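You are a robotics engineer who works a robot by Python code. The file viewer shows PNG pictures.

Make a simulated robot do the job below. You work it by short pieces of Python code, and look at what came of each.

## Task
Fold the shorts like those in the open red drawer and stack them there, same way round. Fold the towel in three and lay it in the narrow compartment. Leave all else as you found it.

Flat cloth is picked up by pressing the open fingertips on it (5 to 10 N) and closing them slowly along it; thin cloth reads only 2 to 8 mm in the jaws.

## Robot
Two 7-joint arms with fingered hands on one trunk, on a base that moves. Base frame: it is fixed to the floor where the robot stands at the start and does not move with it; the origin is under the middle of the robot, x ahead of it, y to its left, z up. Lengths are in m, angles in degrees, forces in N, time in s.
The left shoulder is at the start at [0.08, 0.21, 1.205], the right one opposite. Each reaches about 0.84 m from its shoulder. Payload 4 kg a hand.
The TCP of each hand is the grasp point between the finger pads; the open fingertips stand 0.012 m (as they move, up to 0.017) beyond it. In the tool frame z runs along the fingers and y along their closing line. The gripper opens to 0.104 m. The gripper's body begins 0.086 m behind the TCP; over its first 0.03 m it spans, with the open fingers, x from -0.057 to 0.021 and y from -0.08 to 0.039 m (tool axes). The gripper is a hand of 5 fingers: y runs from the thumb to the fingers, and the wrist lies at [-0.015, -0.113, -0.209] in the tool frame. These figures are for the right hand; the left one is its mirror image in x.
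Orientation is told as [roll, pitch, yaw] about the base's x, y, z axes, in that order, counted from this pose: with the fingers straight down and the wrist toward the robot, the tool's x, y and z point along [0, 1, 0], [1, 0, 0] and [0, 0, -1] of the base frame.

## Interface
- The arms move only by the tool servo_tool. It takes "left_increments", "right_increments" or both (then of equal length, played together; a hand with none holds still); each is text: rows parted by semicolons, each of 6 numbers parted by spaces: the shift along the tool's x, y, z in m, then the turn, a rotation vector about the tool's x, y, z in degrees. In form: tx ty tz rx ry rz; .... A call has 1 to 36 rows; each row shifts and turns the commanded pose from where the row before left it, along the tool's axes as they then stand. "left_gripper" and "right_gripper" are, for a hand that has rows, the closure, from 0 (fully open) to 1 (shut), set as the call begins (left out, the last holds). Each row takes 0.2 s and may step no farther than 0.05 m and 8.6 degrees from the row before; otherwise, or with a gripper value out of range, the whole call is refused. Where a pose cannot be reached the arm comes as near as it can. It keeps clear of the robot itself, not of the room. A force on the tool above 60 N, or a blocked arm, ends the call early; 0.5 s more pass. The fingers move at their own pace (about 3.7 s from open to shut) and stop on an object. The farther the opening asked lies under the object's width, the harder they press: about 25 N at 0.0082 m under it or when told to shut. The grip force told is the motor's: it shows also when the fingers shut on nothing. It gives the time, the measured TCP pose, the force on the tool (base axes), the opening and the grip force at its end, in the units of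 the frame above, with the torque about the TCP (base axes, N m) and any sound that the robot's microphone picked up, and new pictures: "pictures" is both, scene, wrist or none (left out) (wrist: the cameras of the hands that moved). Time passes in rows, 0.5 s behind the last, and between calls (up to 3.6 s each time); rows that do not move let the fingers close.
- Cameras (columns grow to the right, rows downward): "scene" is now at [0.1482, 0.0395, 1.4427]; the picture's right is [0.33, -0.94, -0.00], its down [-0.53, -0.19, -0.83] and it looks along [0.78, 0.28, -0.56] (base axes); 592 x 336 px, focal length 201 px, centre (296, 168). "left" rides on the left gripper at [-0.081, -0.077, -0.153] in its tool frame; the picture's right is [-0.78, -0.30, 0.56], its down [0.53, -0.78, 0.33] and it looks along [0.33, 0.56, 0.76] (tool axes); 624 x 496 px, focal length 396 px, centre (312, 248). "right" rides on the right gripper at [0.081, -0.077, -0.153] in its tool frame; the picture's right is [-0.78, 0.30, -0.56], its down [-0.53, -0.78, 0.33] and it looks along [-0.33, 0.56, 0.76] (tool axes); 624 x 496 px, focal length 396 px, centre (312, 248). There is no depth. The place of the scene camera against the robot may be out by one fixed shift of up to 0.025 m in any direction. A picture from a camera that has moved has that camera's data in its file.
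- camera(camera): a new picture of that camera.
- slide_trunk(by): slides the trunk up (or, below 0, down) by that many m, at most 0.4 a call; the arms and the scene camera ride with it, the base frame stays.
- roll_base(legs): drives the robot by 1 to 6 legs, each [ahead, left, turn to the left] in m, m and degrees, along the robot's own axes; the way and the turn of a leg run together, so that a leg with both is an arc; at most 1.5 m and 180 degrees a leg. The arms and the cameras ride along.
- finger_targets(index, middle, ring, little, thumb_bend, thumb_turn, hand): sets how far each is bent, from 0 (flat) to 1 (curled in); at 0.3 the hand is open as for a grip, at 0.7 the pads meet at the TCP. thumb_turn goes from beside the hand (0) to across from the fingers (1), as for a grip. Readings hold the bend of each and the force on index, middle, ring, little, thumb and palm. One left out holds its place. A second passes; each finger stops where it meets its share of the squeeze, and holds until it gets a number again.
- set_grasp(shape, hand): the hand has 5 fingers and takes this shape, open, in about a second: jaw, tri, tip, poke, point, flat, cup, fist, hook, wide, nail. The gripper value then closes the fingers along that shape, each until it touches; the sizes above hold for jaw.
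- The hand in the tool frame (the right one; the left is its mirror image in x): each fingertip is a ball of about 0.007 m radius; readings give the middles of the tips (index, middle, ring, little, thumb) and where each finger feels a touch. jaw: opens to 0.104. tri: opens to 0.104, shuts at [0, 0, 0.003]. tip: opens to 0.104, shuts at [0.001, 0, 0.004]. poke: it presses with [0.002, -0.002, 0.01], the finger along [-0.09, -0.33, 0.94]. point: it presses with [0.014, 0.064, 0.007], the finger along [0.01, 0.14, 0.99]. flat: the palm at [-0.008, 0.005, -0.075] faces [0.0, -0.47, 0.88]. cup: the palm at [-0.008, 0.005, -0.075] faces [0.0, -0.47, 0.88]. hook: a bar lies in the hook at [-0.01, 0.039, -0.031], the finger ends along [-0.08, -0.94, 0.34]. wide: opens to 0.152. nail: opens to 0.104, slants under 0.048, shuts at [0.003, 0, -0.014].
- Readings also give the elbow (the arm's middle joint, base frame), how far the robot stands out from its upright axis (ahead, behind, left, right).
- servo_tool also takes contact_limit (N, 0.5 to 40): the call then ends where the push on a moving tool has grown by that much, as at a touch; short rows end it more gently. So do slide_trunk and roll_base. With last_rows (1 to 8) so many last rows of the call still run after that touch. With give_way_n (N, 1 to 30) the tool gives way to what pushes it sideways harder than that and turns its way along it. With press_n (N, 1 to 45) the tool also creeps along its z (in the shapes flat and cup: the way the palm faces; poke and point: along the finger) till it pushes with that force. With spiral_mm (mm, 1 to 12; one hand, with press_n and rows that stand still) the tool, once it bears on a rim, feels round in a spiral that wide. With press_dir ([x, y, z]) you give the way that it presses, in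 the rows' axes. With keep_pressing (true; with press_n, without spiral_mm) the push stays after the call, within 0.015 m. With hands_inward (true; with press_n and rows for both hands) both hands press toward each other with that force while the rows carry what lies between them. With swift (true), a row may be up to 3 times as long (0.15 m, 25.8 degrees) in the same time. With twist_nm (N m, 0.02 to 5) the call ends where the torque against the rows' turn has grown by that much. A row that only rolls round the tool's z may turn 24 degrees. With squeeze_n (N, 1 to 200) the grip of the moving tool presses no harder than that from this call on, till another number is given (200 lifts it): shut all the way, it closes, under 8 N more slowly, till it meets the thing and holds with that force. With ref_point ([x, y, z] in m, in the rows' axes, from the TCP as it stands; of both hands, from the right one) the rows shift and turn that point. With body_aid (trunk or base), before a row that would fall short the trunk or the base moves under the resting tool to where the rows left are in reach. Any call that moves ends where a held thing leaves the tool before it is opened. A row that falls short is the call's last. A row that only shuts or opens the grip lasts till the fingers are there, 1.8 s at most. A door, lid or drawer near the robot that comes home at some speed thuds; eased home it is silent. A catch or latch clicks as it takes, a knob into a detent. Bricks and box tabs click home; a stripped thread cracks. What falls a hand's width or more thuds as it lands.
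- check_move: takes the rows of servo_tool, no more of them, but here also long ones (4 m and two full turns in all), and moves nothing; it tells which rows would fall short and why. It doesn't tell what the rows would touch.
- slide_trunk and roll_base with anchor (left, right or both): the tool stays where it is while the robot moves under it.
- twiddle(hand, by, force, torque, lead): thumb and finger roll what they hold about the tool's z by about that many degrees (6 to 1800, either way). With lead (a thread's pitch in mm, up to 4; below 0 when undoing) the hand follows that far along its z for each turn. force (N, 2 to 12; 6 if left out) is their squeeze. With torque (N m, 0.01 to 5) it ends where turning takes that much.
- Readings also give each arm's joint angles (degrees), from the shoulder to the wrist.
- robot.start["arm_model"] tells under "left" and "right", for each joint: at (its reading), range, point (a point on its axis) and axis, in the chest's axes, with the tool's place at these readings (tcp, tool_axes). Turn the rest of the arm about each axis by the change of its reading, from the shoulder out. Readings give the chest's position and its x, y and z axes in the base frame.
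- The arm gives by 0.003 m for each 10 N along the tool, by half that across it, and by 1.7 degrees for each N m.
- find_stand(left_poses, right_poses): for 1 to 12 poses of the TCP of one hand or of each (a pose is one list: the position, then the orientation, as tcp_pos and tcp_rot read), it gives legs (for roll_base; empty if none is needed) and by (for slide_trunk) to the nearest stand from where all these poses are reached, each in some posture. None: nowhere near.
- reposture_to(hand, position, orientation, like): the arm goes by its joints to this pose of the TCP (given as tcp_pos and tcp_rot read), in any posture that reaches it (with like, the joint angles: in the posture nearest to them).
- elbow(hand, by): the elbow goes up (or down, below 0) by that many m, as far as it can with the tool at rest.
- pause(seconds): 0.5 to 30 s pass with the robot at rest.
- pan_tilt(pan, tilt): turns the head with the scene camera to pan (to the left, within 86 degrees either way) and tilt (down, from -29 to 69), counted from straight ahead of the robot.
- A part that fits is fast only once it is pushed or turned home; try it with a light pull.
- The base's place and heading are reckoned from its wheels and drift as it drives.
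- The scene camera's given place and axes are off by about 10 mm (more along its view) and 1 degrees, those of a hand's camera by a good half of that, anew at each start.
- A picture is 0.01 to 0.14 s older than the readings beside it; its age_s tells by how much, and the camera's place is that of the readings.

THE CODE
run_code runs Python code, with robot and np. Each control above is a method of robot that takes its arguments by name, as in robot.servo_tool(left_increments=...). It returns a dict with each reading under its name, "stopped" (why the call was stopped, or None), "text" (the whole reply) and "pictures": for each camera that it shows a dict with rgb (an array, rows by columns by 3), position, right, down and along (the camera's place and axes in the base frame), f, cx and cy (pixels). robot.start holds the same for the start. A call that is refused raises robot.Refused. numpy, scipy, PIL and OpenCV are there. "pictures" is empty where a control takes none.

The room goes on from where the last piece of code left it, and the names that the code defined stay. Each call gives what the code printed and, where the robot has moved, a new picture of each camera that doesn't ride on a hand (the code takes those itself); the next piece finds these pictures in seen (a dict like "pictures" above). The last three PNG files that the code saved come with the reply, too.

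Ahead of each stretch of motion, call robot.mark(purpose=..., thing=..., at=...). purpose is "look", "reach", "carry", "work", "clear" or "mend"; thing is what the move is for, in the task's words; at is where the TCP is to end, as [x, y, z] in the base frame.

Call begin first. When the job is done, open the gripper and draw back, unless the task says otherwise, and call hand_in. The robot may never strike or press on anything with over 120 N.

Request:
begin()

```text
The code runs in /workdir/runs/start0.
clock: 0.0
left_tcp_pos: [0.5212, 0.1645, 0.9786]
left_tcp_rot: [0.1, -0.1, -0.1]
left_contact_force: [0.0, 0.0, 0.0]
left_ft_torque: [0.0, 0.0, 0.0]
left_opening: 0.1037
left_gripper_force: 0.1
left_shape: jaw
left_bend: [0.3, 0.3, 0.3, 0.3, 0.3, 0.97]
left_finger forces: [0.0, 0.1, 0.0, 0.1, 0.0, 0.0]
left_fingertips: [[-0.006, 0.0585, 0.003], [0.0106, 0.0592, 0.0046], [0.0277, 0.06, -0.0004], [0.043, 0.0561, -0.0187], [-0.0006, -0.0594, 0.0012]]
left_joint angles: [-3.5, 33.8, -2.1, 106.6, -2.3, -103.3, 4.3]
left_elbow: [0.23, 0.201, 0.945]
right_tcp_pos: [0.4412, -0.3147, 0.9888]
right_tcp_rot: [0.1, 0.1, 0.1]
right_contact_force: [0.0, 0.0, 0.0]
right_ft_torque: [0.0, 0.0, 0.0]
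right_opening: 0.1037
right_gripper_force: 0.0
right_shape: jaw
right_bend: [0.3, 0.3, 0.3, 0.3, 0.3, 0.97]
right_finger forces: [0.0, 0.1, 0.0, 0.0, 0.0, 0.1]
right_fingertips: [[0.006, 0.0582, 0.0028], [-0.0106, 0.0593, 0.0038], [-0.0275, 0.0592, 0.0005], [-0.0429, 0.0572, -0.0195], [-0.0004, -0.0592, 0.0022]]
right_joint angles: [71.0, 44.7, -55.5, 118.4, 42.6, -97.6, 12.6]
right_elbow: [0.13, -0.407, 0.984]
trunk travel left (down, up): [-0.58, 0.26]
robot x, y, heading: [-0.0013, -0.0016, -0.0]
stands out: [0.6, 0.27, 0.28, 0.48]
chest position: [0.0027, -0.0008, 1.2051]
chest axes: [[1.0, 0.0, -0.0023], [0.0, 1.0, 0.0007], [0.0023, -0.0007, 1.0]]
head pan, tilt: [19.4, 34.0]
at 0 s; pictures: scene
```

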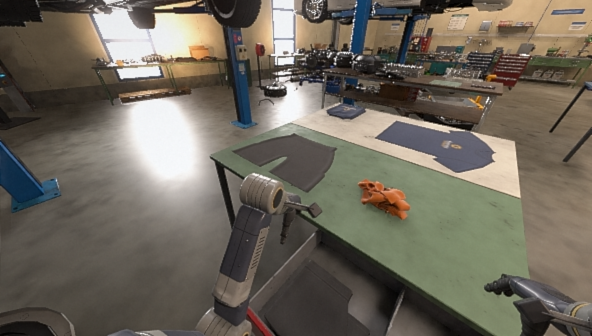

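```python
from PIL import Image
import numpy as np, json
def save(p, name, s=2):
    im=Image.fromarray(np.asarray(p['rgb']).astype(np.uint8))
    im=im.resize((im.width*s, im.height*s), Image.LANCZOS); im.save(name)
print(robot.start.keys())
for c in ['scene','left','right']:
    r=robot.camera(camera=c)
    p=r['pictures'][c]
    print(c,{k:v for k,v in p.items() if k!='rgb'})
    save(p,c+'.png',3 if c=='scene' else 2)
print(robot.start['arm_model'])
```

```text
dict_keys(['stopped', 'text', 'clock', 'left_tcp_pos', 'left_tcp_rot', 'left_contact_force', 'left_ft_torque', 'left_opening', 'left_gripper_force', 'left_shape', 'left_bend', 'left_finger forces', 'left_fingertips', 'left_joint angles', 'left_elbow', 'right_tcp_pos', 'right_tcp_rot', 'right_contact_force', 'right_ft_torque', 'right_opening', 'right_gripper_force', 'right_shape', 'right_bend', 'right_finger forces', 'right_fingertips', 'right_joint angles', 'right_elbow', 'trunk travel left (down, up)', 'robot x, y, heading', 'stands out', 'chest position', 'chest axes', 'head pan, tilt', 'pictures', 'arm_model'])
scene {'position': array([0.1482, 0.0395, 1.4427]), 'right': array([ 0.3321, -0.9432, -0.0014]), 'down': array([-0.5297, -0.1853, -0.8277]), 'along': array([ 0.7805,  0.2756, -0.5612]), 'f': 201.4, 'cx': 296.0, 'cy': 168.0, 'age_s': 0.026}
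left {'position': array([0.4438, 0.0834, 1.1304]), 'right': array([-0.2962, -0.7746, -0.5588]), 'down': array([-0.7753,  0.5366, -0.333 ]), 'along': array([ 0.5578,  0.3346, -0.7596]), 'f': 396.1, 'cx': 312.0, 'cy': 248.0, 'age_s': 0.022}
right {'position': array([ 0.3655, -0.2352,  1.1418]), 'right': array([ 0.2975, -0.7767,  0.5552]), 'down': array([-0.7765, -0.5352, -0.3326]), 'along': array([ 0.5554, -0.3322, -0.7623]), 'f': 396.1, 'cx': 312.0, 'cy': 248.0, 'age_s': 0.037}
{'left': {'at': [-3.53, 33.79, -2.12, 106.61, -2.28, -103.29, 4.3], 'range': [[-107.0, 107.0], [-66.0, 124.0], [-147.0, 147.0], [2.0, 147.0], [-164.0, 164.0], [-115.0, 115.0], [-172.0, 172.0]], 'point': [[0.0771, 0.2109, 0.0701], [0.0773, 0.2108, 0.0001], [0.1274, 0.2077, -0.0746], [0.2279, 0.2022, -0.26], [0.2731, 0.1962, -0.1732], [0.402, 0.1811, -0.0158], [0.4445, 0.181, -0.0714]], 'axis': [[-0.0023, 0.0007, 1.0], [-0.0615, -0.9981, 0.0006], [-0.557, 0.0348, 0.8298], [-0.0922, -0.9955, -0.0201], [-0.6317, 0.0741, -0.7716], [-0.0614, -0.9971, -0.0455], [-0.6069, 0.0012, 0.7948]], 'slides': [False, False, False, False, False, False, False], 'tcp': [0.5168, 0.1659, -0.2243], 'tool_axes': [[0.0018, 1.0, -0.0001], [1.0, -0.0018, 0.0064], [0.0064, -0.0001, -1.0]]}, 'right': {'at': [71.0, 44.66, -55.5, 118.42, 42.59, -97.61, 12.64], 'range': [[-107.0, 107.0], [-66.0, 124.0], [-147.0, 147.0], [2.0, 147.0], [-164.0, 164.0], [-115.0, 115.0], [-172.0, 172.0]], 'point': [[0.0771, -0.2091, 0.0704], [0.0773, -0.2092, 0.0004], [0.098, -0.269, -0.0635], [0.1282, -0.4064, -0.2207], [0.1818, -0.3728, -0.1457], [0.3226, -0.3284, -0.005], [0.3649, -0.3283, -0.0607]], 'axis': [[0.0023, -0.0007, -1.0], [-0.9455, -0.3255, -0.0019], [0.2304, -0.6651, -0.7103], [-0.3461, -0.7382, 0.579], [0.6902, 0.2177, 0.6901], [0.1753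, -0.9756, 0.1325], [0.6045, 0.0004, -0.7966]], 'slides': [False, False, False, False, False, False, False], 'tcp': [0.4367, -0.3133, -0.2138], 'tool_axes': [[-0.001, 1.0, -0.0002], [1.0, 0.001, 0.0034], [0.0034, -0.0002, -1.0]]}}
at 0 s; pictures: scene.png, left.png, right.png
```

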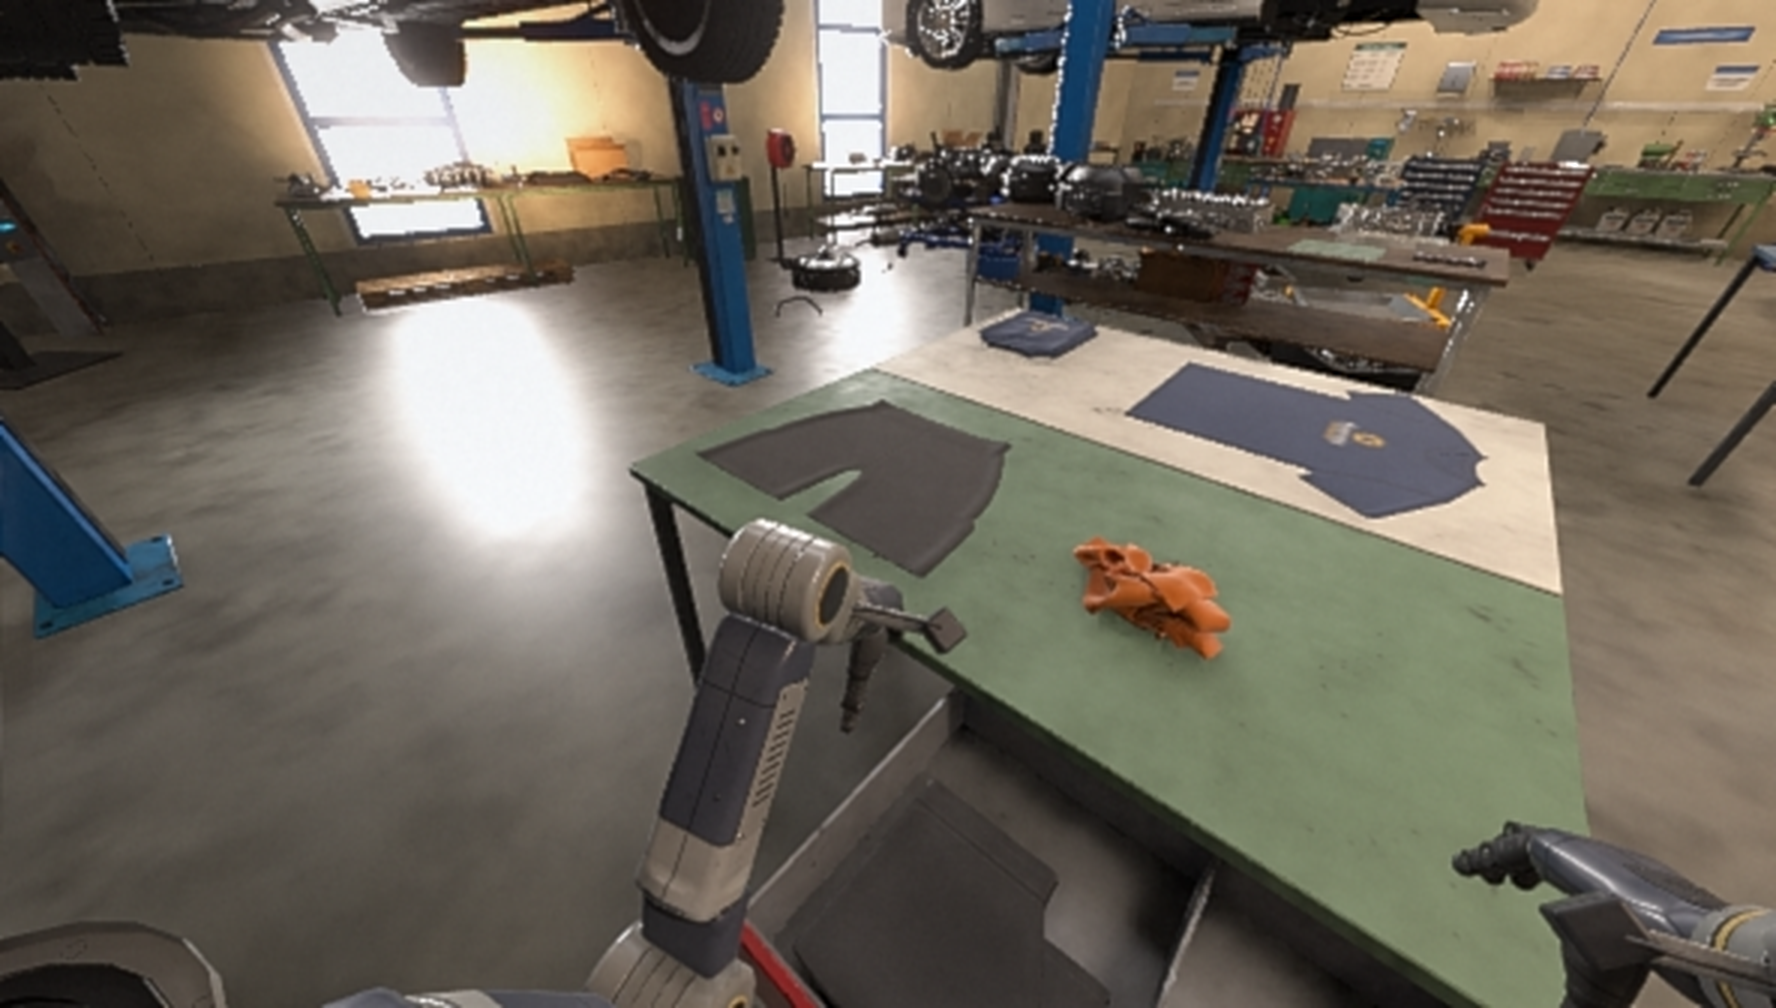

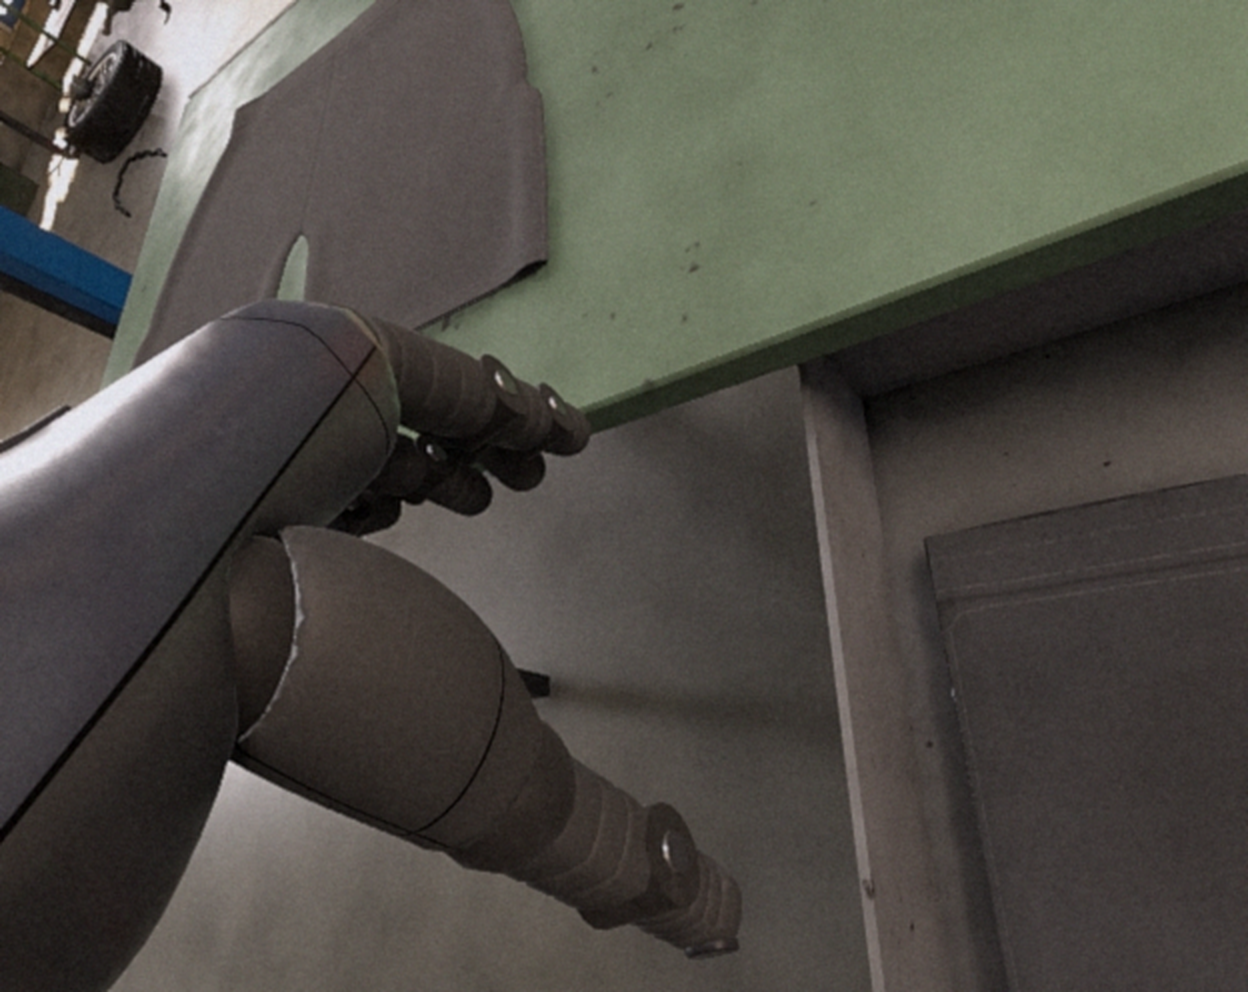

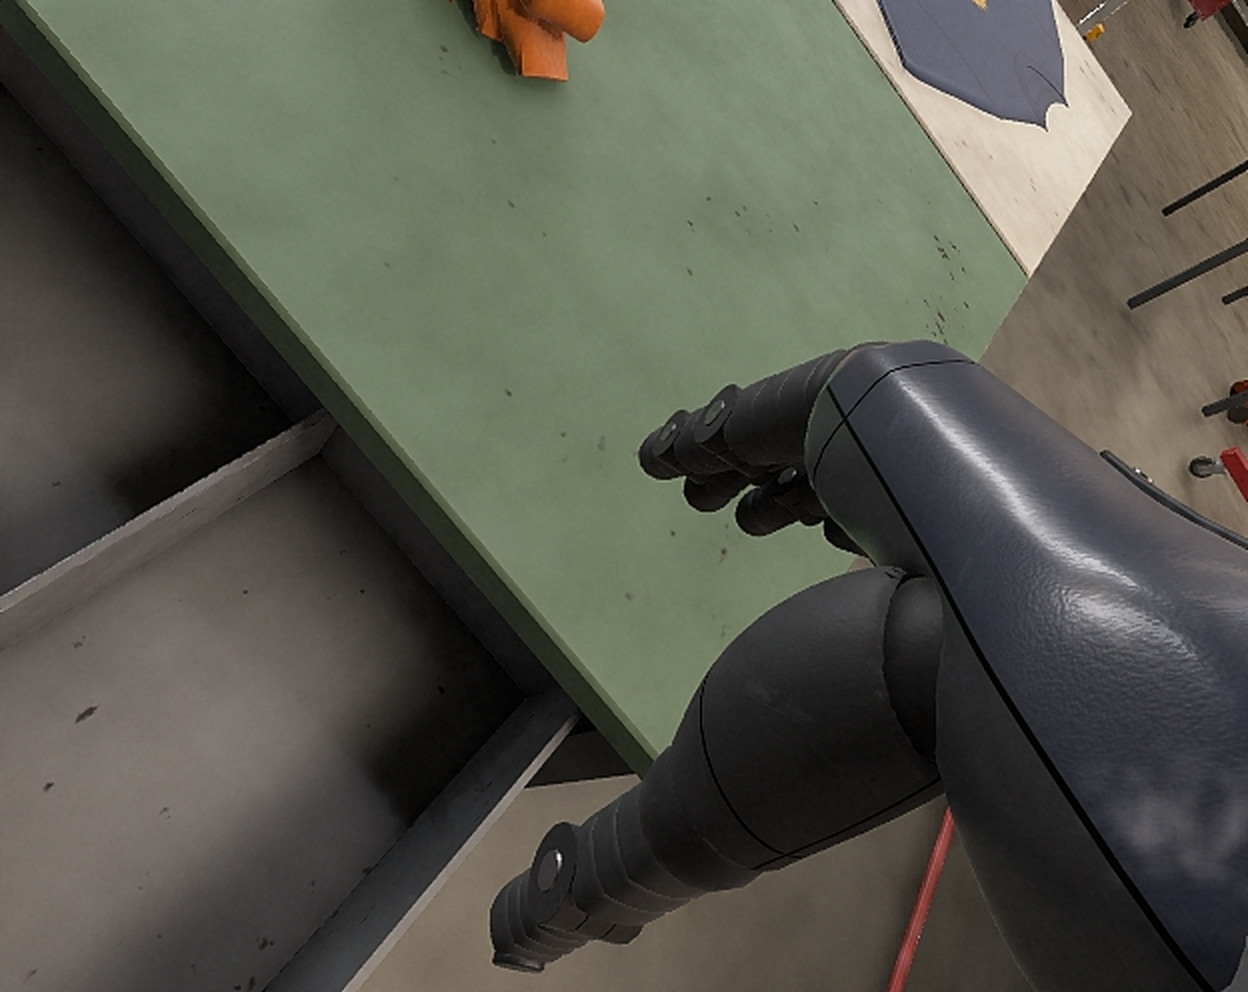

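```python
P0={c:robot.camera(camera=c)['pictures'][c] for c in ['scene','left','right']}
robot.mark(purpose="look", thing="open red drawer", at=[0.5212, 0.1645, 0.9786])
r=robot.pan_tilt(pan=-10, tilt=62)
P1=r['pictures']['scene']; save(P1,'scene.png',3)
print(r['text'])
```

```text
clock: 1.3
left_tcp_pos: [0.5209, 0.1645, 0.9786]
left_tcp_rot: [0.1, 0.0, -0.1]
left_contact_force: [0.2, 0.3, 0.0]
left_ft_torque: [0.0, 0.03, -0.01]
left_opening: 0.1037
left_gripper_force: 0.1
left_shape: jaw
left_bend: [0.3, 0.3, 0.3, 0.3, 0.3, 0.97]
left_finger forces: [0.1, 0.0, 0.1, 0.1, 0.1, 0.0]
left_fingertips: [[-0.006, 0.0585, 0.003], [0.0106, 0.0592, 0.0046], [0.0277, 0.06, -0.0004], [0.043, 0.0561, -0.0187], [-0.0006, -0.0594, 0.0012]]
left_joint angles: [-3.5, 33.8, -2.1, 106.6, -2.3, -103.4, 4.3]
left_elbow: [0.23, 0.201, 0.945]
right_tcp_pos: [0.441, -0.3148, 0.989]
right_tcp_rot: [0.1, 0.1, 0.1]
right_contact_force: [0.0, 0.3, 0.1]
right_ft_torque: [-0.12, 0.0, 0.02]
right_opening: 0.1037
right_gripper_force: 0.1
right_shape: jaw
right_bend: [0.3, 0.3, 0.3, 0.3, 0.3, 0.97]
right_finger forces: [0.0, 0.0, 0.0, 0.0, 0.1, 0.0]
right_fingertips: [[0.006, 0.0582, 0.0028], [-0.0106, 0.0593, 0.0038], [-0.0275, 0.0592, 0.0005], [-0.0429, 0.0572, -0.0195], [-0.0004, -0.0592, 0.0022]]
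right_joint angles: [71.0, 44.7, -55.4, 118.4, 42.7, -97.7, 12.7]
right_elbow: [0.131, -0.407, 0.984]
trunk travel left (down, up): [-0.58, 0.26]
robot x, y, heading: [-0.0013, -0.0016, -0.0]
stands out: [0.6, 0.27, 0.28, 0.48]
chest position: [0.0027, -0.0009, 1.2051]
chest axes: [[1.0, 0.0, -0.0023], [0.0, 1.0, 0.0007], [0.0023, -0.0007, 1.0]]
head pan, tilt: [-10.0, 61.9]
at 1 s; pictures: scene, scene.png
```

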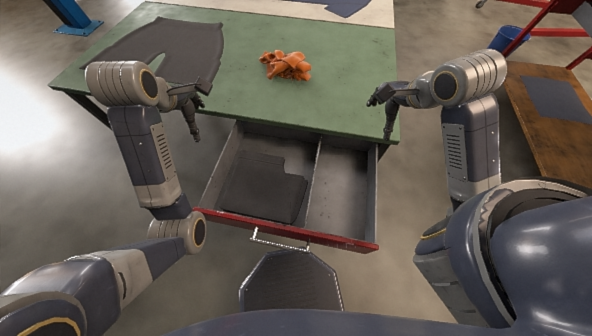

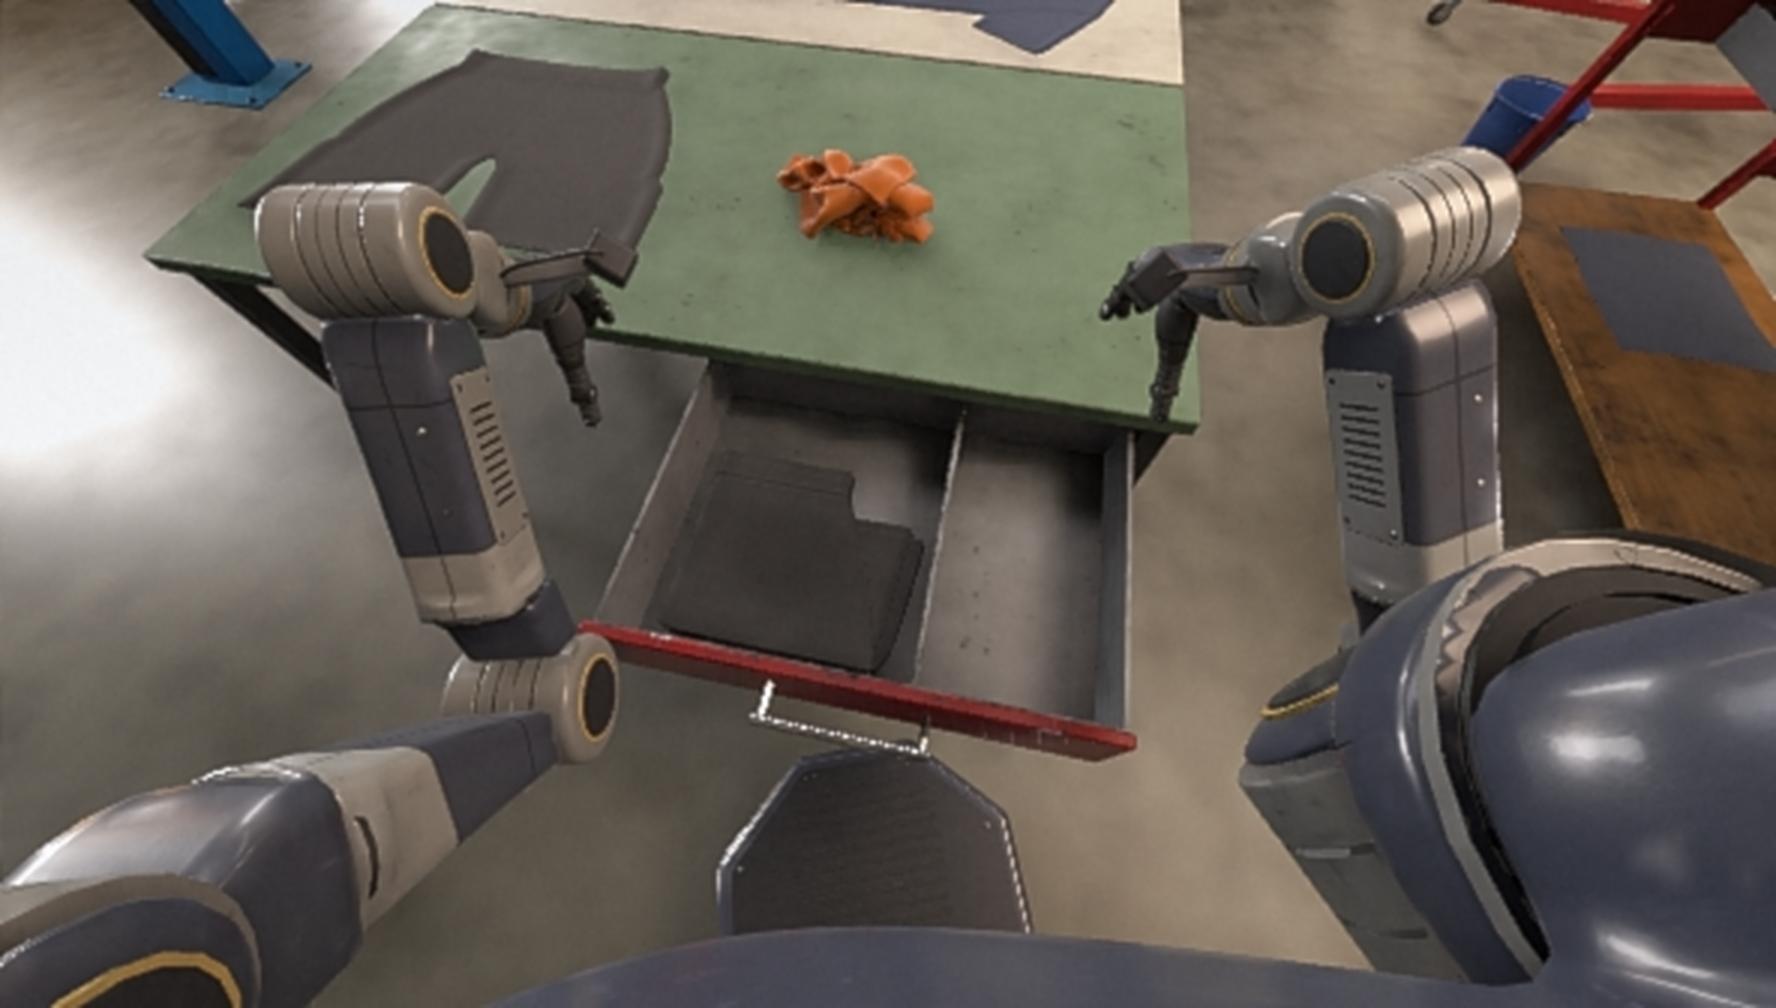

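```python
import cv2
def ray(p,u,v):
    d=np.array(p['along'])+np.array(p['right'])*(u-p['cx'])/p['f']+np.array(p['down'])*(v-p['cy'])/p['f']
    return np.array(p['position']), d/np.linalg.norm(d)
def onz(p,u,v,z):
    o,d=ray(p,u,v); return o+d*(z-o[2])/d[2]
def tri(*obs):
    A=np.zeros((3,3));b=np.zeros(3);rs=[]
    for p,u,v in obs:
        o,d=ray(p,u,v);M=np.eye(3)-np.outer(d,d);A+=M;b+=M@o;rs.append((o,d))
    x=np.linalg.solve(A,b)
    return x.round(4),[round(float(np.linalg.norm(np.cross(x-o,d))),4) for o,d in rs]
def proj(p,X):
    X=np.asarray(X,float)-np.array(p['position'])
    z=X@np.array(p['along'])
    return np.stack([p['cx']+p['f']*(X@np.array(p['right']))/z, p['cy']+p['f']*(X@np.array(p['down']))/z],-1), z
def ortho(p,z,xr,yr,res=0.001,grid=0.05,gamma=1.0,name=None):
    xs=np.arange(xr[1],xr[0],-res); ys=np.arange(yr[1],yr[0],-res)
    X,Y=np.meshgrid(xs,ys,indexing='ij')
    uv,zz=proj(p,np.stack([X,Y,np.full_like(X,z)],-1))
    uv[zz<=0]=-10
    rgb=np.asarray(p['rgb']).astype(np.uint8)
    if gamma!=1: rgb=(255*(rgb/255.)**gamma).astype(np.uint8)
    im=cv2.remap(rgb,(uv[...,0]-0.5).astype(np.float32),(uv[...,1]-0.5).astype(np.float32),cv2.INTER_CUBIC)
    im=np.ascontiguousarray(im)
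    if grid:
        ov=im.copy()
        for x in np.arange(np.ceil(xr[0]/grid)*grid,xr[1],grid):
            r_=int(round((xr[1]-x)/res)); cv2.line(ov,(0,r_),(im.shape[1],r_),(255,255,0),1)
        for y in np.arange(np.ceil(yr[0]/grid)*grid,yr[1],grid):
            c_=int(round((yr[1]-y)/res)); cv2.line(ov,(c_,0),(c_,im.shape[0]),(255,255,0),1)
        im=cv2.addWeighted(ov,0.25,im,0.75,0)
        for x in np.arange(np.ceil(xr[0]/grid)*grid,xr[1],grid):
            r_=int(round((xr[1]-x)/res)); cv2.putText(im,'%.2f'%x,(2,r_-2),0,0.4,(0,255,255),1)
        for y in np.arange(np.ceil(yr[0]/grid)*grid,yr[1],grid):
            c_=int(round((yr[1]-y)/res)); cv2.putText(im,'%.2f'%y,(c_-14,12),0,0.4,(0,255,255),1)
    if name: Image.fromarray(im).save(name)
    return im
L0,R0,S0=P0['left'],P0['right'],P0['scene']
print('shorts near right corner',tri((L0,547/2,262/2),(S0,923/3,576/3)))
print('crotch',tri((L0,303/2,234/2),(S0,858/3,470/3),(P1,492/3,158/3)))
print('waist left',tri((L0,237/2,107/2),(S0,884/3,401/3),(P1,474/3,50/3)))
print('table far right',tri((R0,1029/2,277/2),(S0,1561/3,596/3),(P1,1184/3,85/3)))
print('table far left',tri((L0,188/2,97/2),(S0,872/3,368/3),(P1,437/3,4/3)))
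print('sample waist left corner',tri((L0,926/2,538/2),(S0,932/3,780/3),(P1,724/3,451/3)))
print('divider back top',tri((R0,325/2,410/2),(S0,1212/3,865/3),(P1,962/3,415/3)))
print('right wall back top',tri((R0,578/2,714/2),(P1,1132/3,432/3)))
print('right floor back',tri((R0,527/2,695/2),(P1,1103/3,455/3)))
print('left floor back',tri((L0,866/2,400/2),(P1,728/3,396/3),(S0,962/3,727/3)))
```

```text
shorts near right corner (array([0.8361, 0.2149, 0.8328]), [0.0105, 0.0105])
crotch (array([1.1253, 0.4366, 0.8151]), [0.0097, 0.0119, 0.004])
waist left (array([1.3805, 0.4772, 0.8484]), [0.0051, 0.0066, 0.0023])
table far right (array([ 1.1053, -0.6911,  0.8282]), [0.0102, 0.0108, 0.0011])
table far left (array([1.5825, 0.5838, 0.8385]), [0.0023, 0.0065, 0.0088])
sample waist left corner (array([0.6343, 0.1327, 0.6445]), [0.0177, 0.013, 0.0052])
divider back top (array([ 0.6511, -0.2256,  0.6245]), [0.0052, 0.0048, 0.0011])
right wall back top (array([ 0.5359, -0.4498,  0.6846]), [0.0095, 0.0095])
right floor back (array([ 0.5799, -0.4671,  0.5492]), [0.0099, 0.0099])
left floor back (array([0.7111, 0.1137, 0.6797]), [0.02, 0.0082, 0.0122])
at 1 s; pictures: none, as the robot has not moved
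```

```python
ortho(P1,0.82,(0.1,1.7),(-0.9,1.0),res=0.0015,grid=0.1,name='o1.png')
ortho(S0,0.82,(0.1,1.7),(-0.9,1.0),res=0.0015,grid=0.1,name='o2.png')
im=Image.fromarray((255*(P1['rgb']/255.)**0.6).astype(np.uint8)).crop((180,110,400,265)).resize((220*7,155*7),Image.BICUBIC); im.save('o3.png')
```

```text
at 1 s; pictures: o1.png, o2.png, o3.png
```

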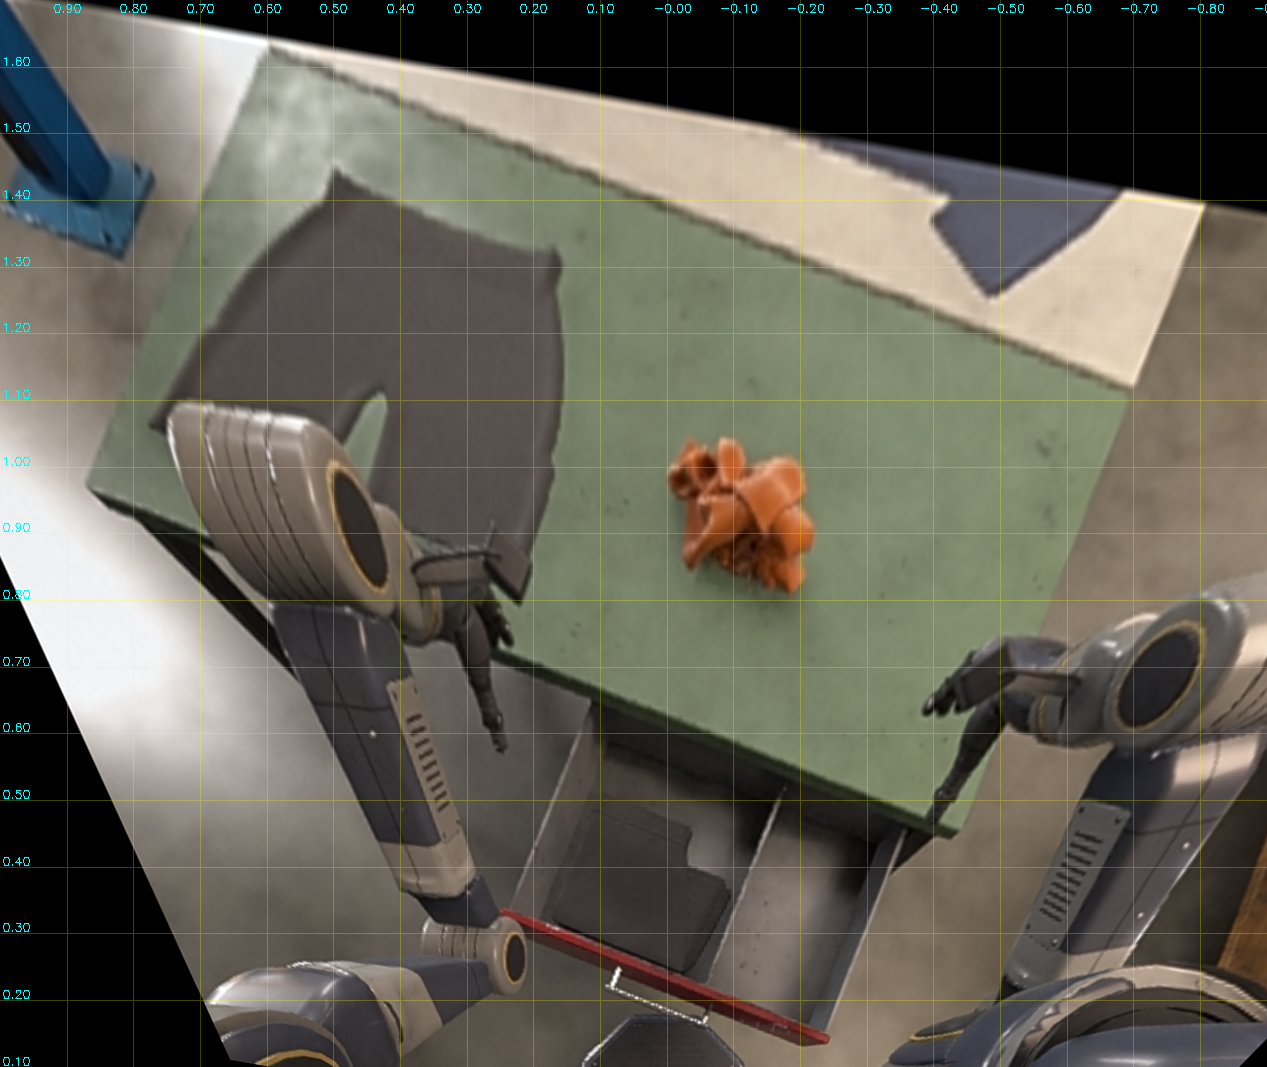

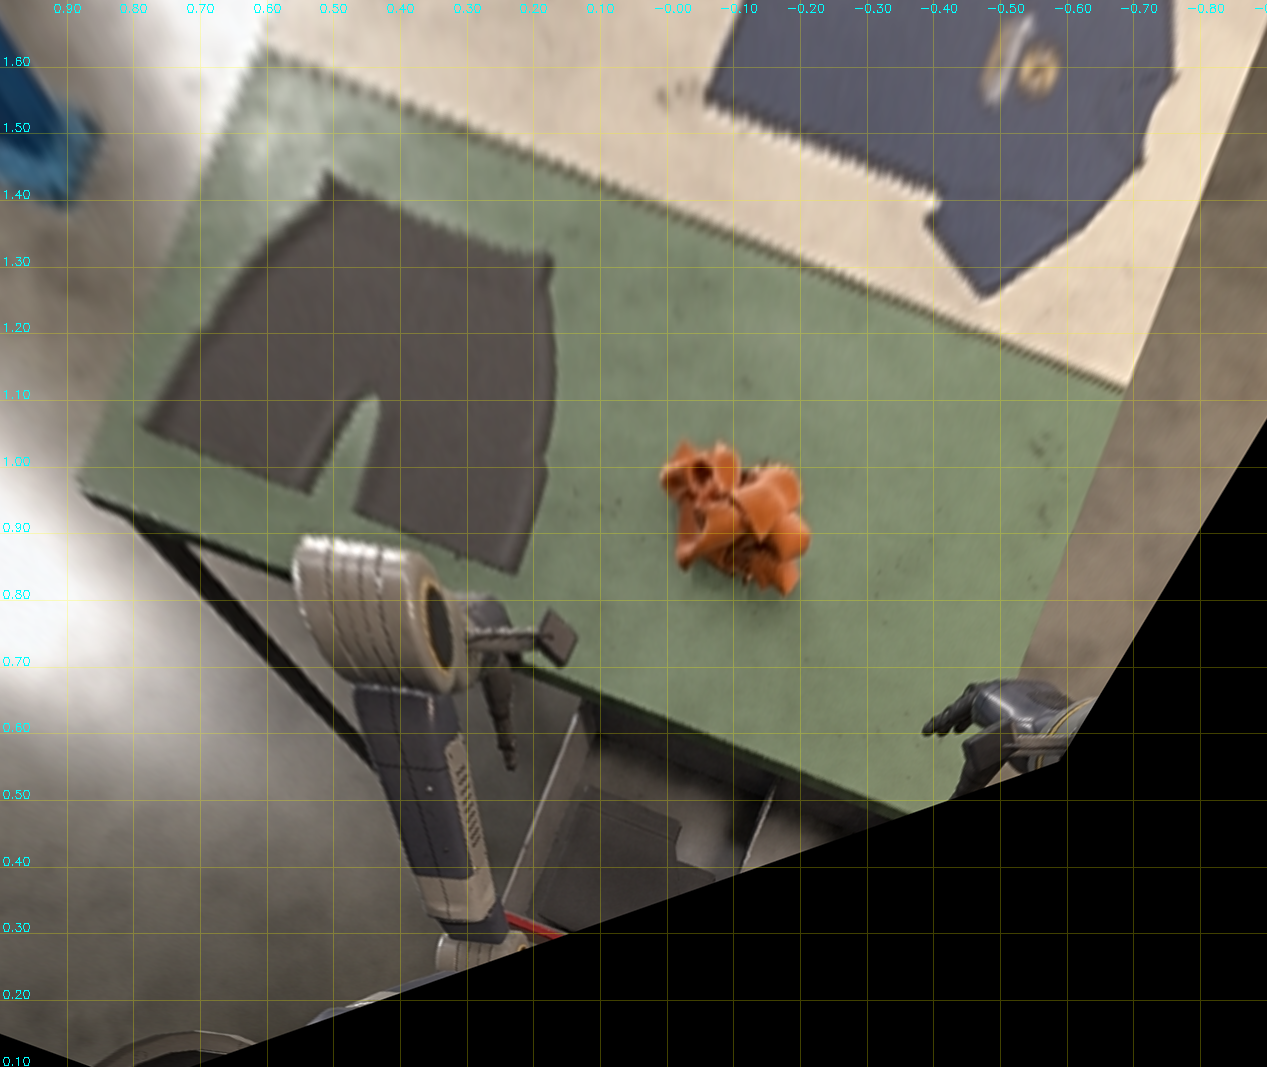

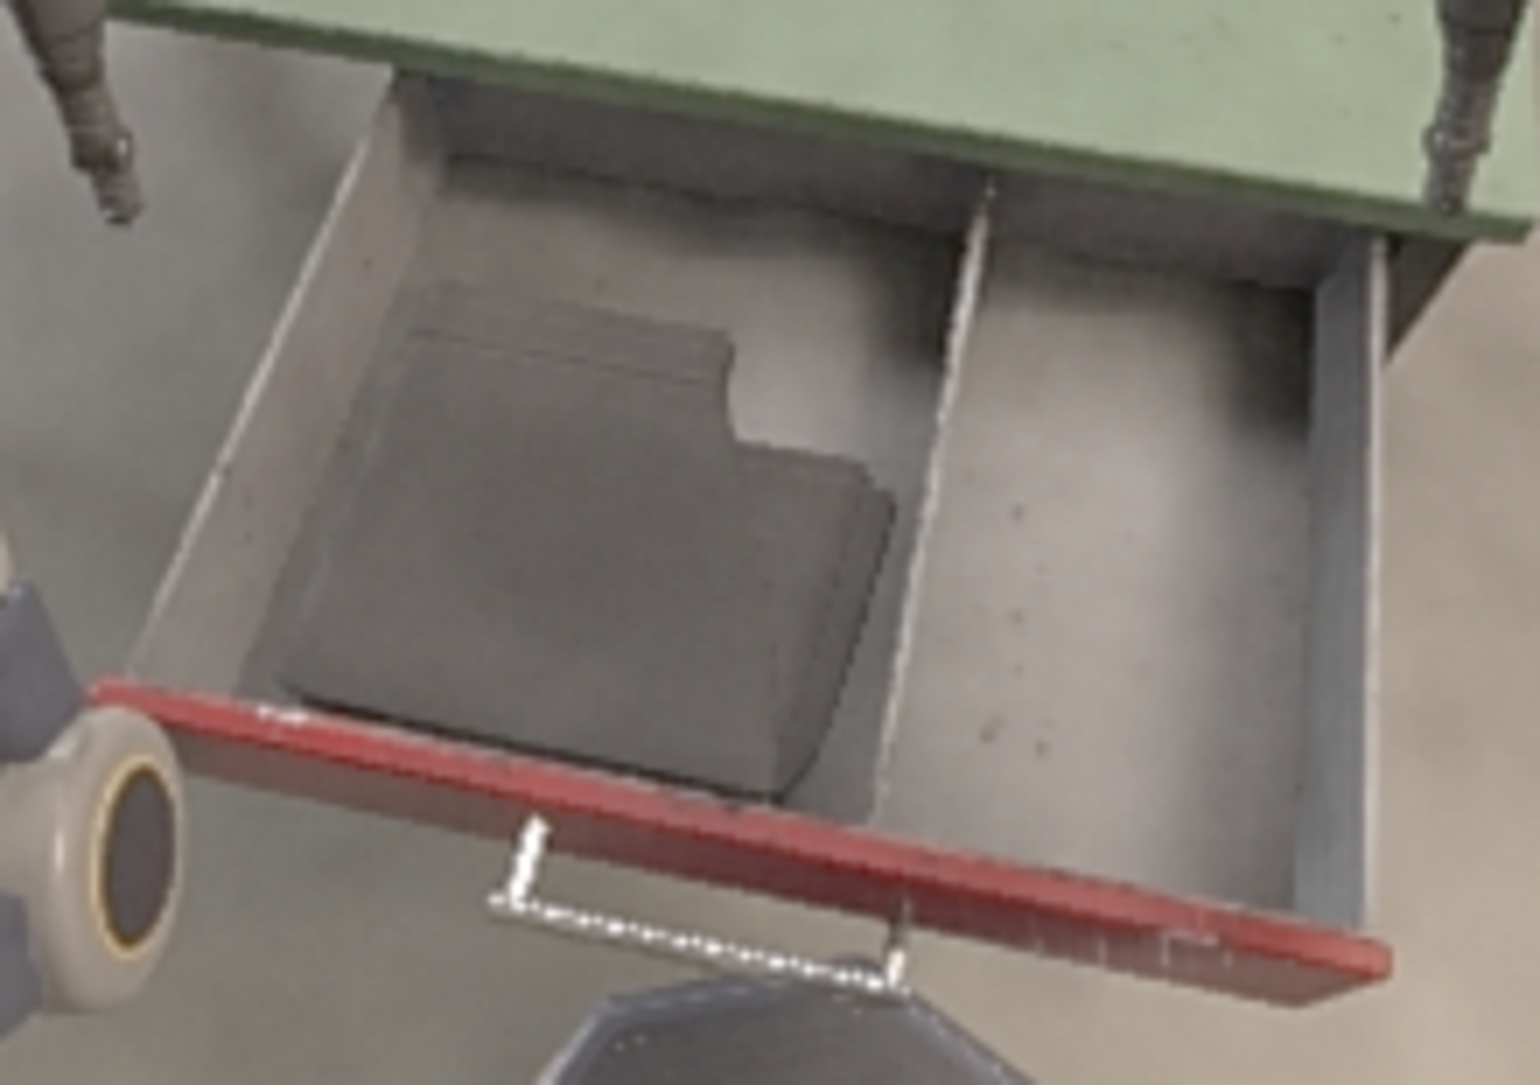

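```python
def avg(c,n=8):
    ps=[robot.camera(camera=c)['pictures'][c] for i in range(n)]
    p=dict(ps[-1]); p['rgb']=np.mean([np.asarray(q['rgb'],float) for q in ps],0); return p
def crop(p,box,s,name,lo=None,hi=None,gray=False):
    a=np.asarray(p['rgb'],float)[box[1]:box[3],box[0]:box[2]]
    if gray: a=np.repeat(a.mean(2,keepdims=True),3,2)
    if lo is None: lo=0
    if hi is None: hi=255
    a=np.clip((a-lo)/(hi-lo),0,1)*255
    a=cv2.resize(a.astype(np.float32),None,fx=s,fy=s,interpolation=cv2.INTER_CUBIC)
    Image.fromarray(np.clip(a,0,255).astype(np.uint8)).save(name)
La=avg('left',12); Sa=avg('scene',12)
crop(La,(400,180,624,496),4,'o1.png',25,95,True)
crop(Sa,(205,140,320,235),12,'o2.png',30,85,True)
print(robot.camera(camera='left')['clock'] if 'clock' in robot.camera(camera='left') else None)
```

```text
None
at 1 s; pictures: o1.png, o2.png
```

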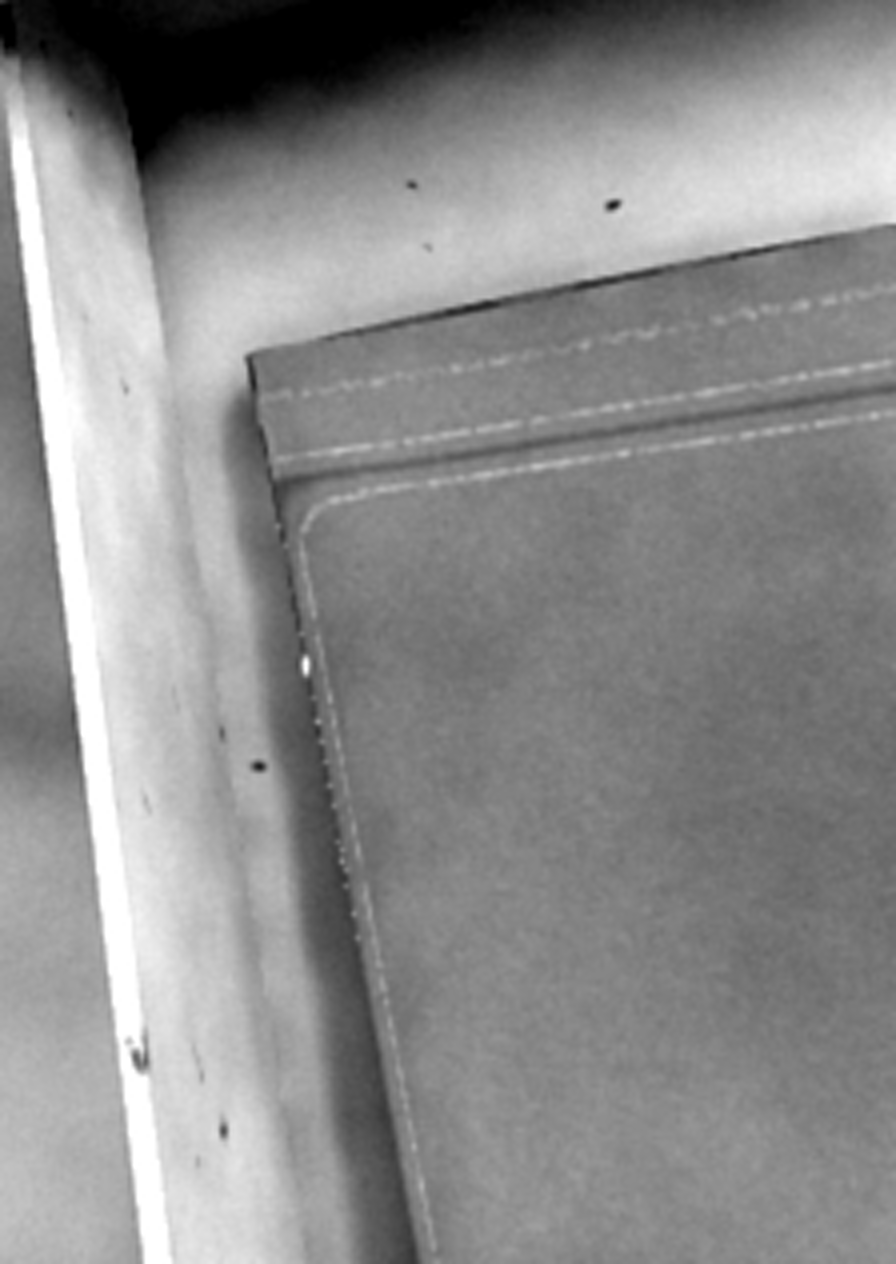

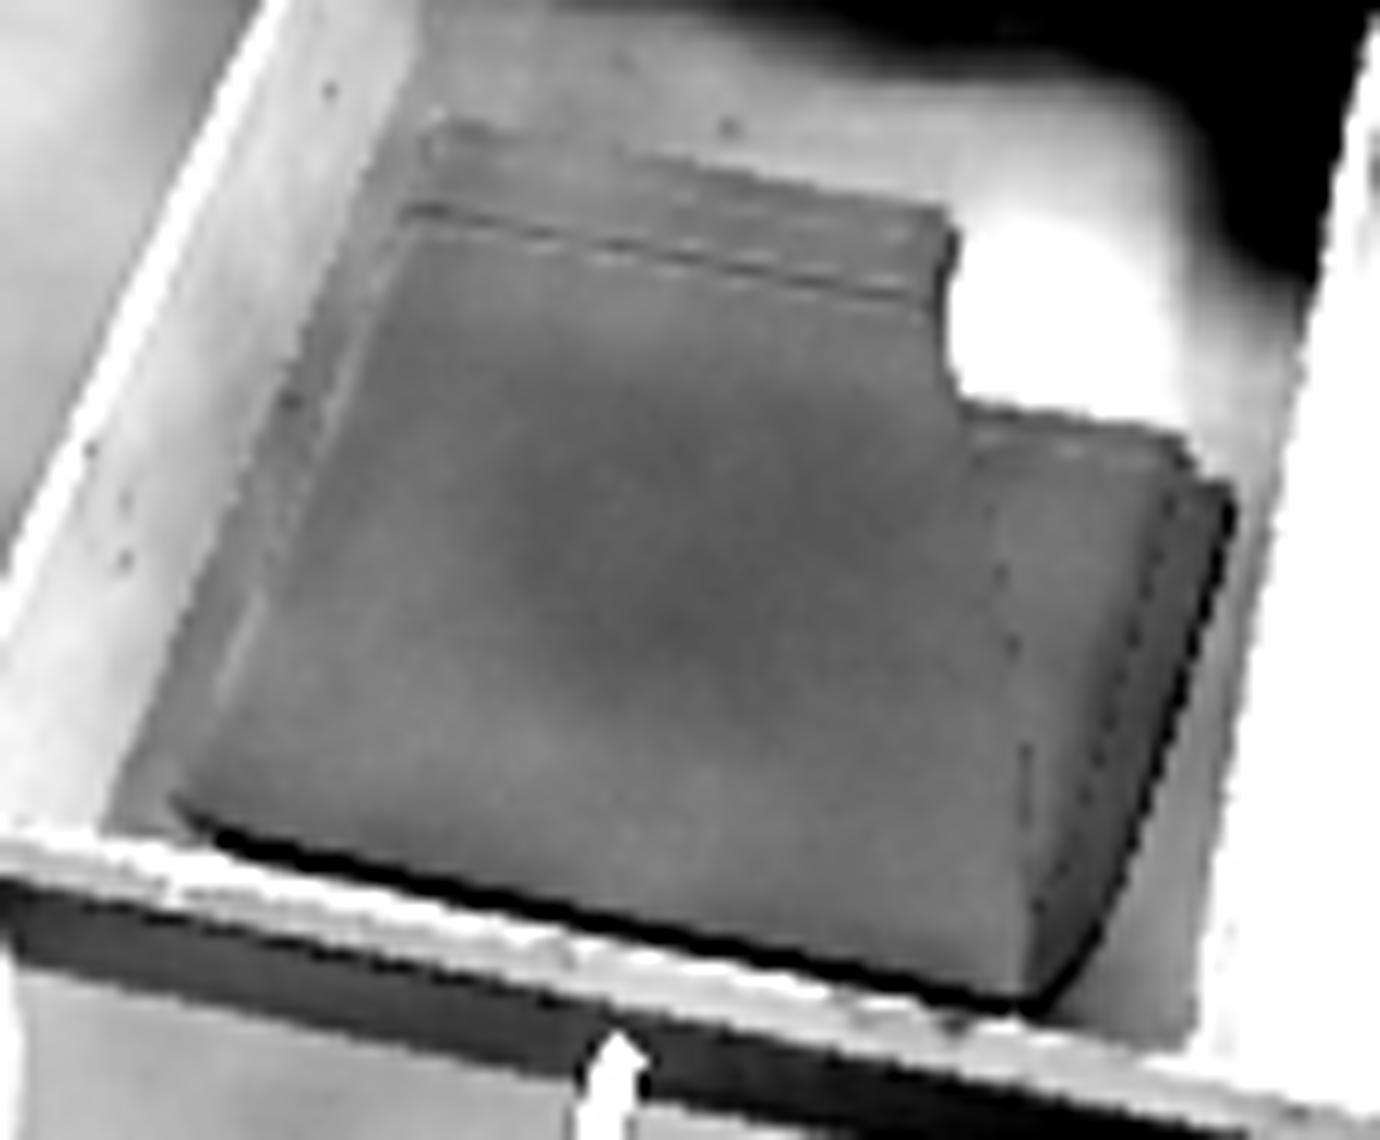

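```python
from scipy.spatial.transform import Rotation as Rot
TH=np.radians(-21.5)
def T2B(u,v,z=None):
    x=u*np.cos(TH)-v*np.sin(TH); y=u*np.sin(TH)+v*np.cos(TH)
    return np.array([x,y]) if z is None else np.array([x,y,z])
def B2T(p):
    p=np.asarray(p,float); o=p.copy()
    o[...,0]=p[...,0]*np.cos(TH)+p[...,1]*np.sin(TH); o[...,1]=-p[...,0]*np.sin(TH)+p[...,1]*np.cos(TH); return o
ST=dict(r)
def upd(r):
    global ST
    if 'left_tcp_pos' in r: ST=dict(r)
    return r
def leg(a,b):
    th=np.radians(a[2]); d=np.array(b[:2])-np.array(a[:2])
    d=np.array([d[0]*np.cos(th)+d[1]*np.sin(th),-d[0]*np.sin(th)+d[1]*np.cos(th)])
    t=np.radians((b[2]-a[2]+180)%360-180)
    if abs(t)<1e-4: w=d
    else: w=np.linalg.solve(np.array([[np.sin(t),-(1-np.cos(t))],[1-np.cos(t),np.sin(t)]])/t,d)
    return [round(float(w[0]),4),round(float(w[1]),4),round(float(np.degrees(t)),2)]
def legs_to(*ws):
    a=list(ST['robot x, y, heading']); out=[]
    for u,v,h in ws:
        b=list(T2B(u,v))+[h+np.degrees(TH)]; out.append(leg(a,b)); a=b
    return out
def brief(r=None):
    r=r or ST
    print('t',r['clock'],'stopped',r['stopped'],'base',r['robot x, y, heading'],'T',B2T(r['robot x, y, heading'][:2]).round(3),'chest z',r['chest position'][2],'out',r['stands out'])
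    for h in ['left','right']:
        print(' ',h,'T',B2T(r[h+'_tcp_pos']).round(4),'rot',r[h+'_tcp_rot'],'F',r[h+'_contact_force'],'open',r[h+'_opening'],'gf',r[h+'_gripper_force'],'ff',r[h+'_finger forces'],'q',r[h+'_joint angles'],'elb',B2T(r[h+'_elbow']).round(3))
    for l in r['text'].split('\n'):
        if ':' not in l or l.split(':')[0] not in r: print('  >',l)
ST0=dict(ST)
lg=legs_to((-0.08,0.68,-15)); print(lg)
robot.mark(purpose="reach", thing="shorts", at=[0.69,0.48,0.98])
r=upd(robot.roll_base(legs=lg)); brief()
A={c:avg(c,8) for c in ['scene','left','right']}; STA=dict(ST)
save(A['right'],'o1.png',2); save(A['left'],'o2.png',2); save(A['scene'],'o3.png',3)
```

```text
[[-0.0413, 0.6971, -36.5]]
t 5.3 stopped None base [0.1774, 0.662, -36.9] T [-0.078  0.681] chest z 1.2051 out [0.6, 0.27, 0.28, 0.48]
  left T [0.4683 0.6974 0.9787] rot [0.2, 0.0, -37.2] F [-0.9, 0.2, -1.1] open 0.1037 gf 0.0 ff [0.0, 0.0, 0.0, 0.1, 0.0, 0.0] q [-3.5, 33.8, -2.1, 106.6, -2.3, -103.4, 4.3] elb [0.198 0.812 0.945]
  right T [0.2628 0.2571 0.9887] rot [0.1, 0.1, -37.0] F [0.7, 0.9, 0.8] open 0.1037 gf 0.1 ff [0.0, 0.0, 0.0, 0.1, 0.0, 0.0] q [71.0, 44.7, -55.4, 118.4, 42.7, -97.7, 12.7] elb [-0.061  0.252  0.984]
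at 5 s; pictures: scene, o1.png, o2.png, o3.png
```

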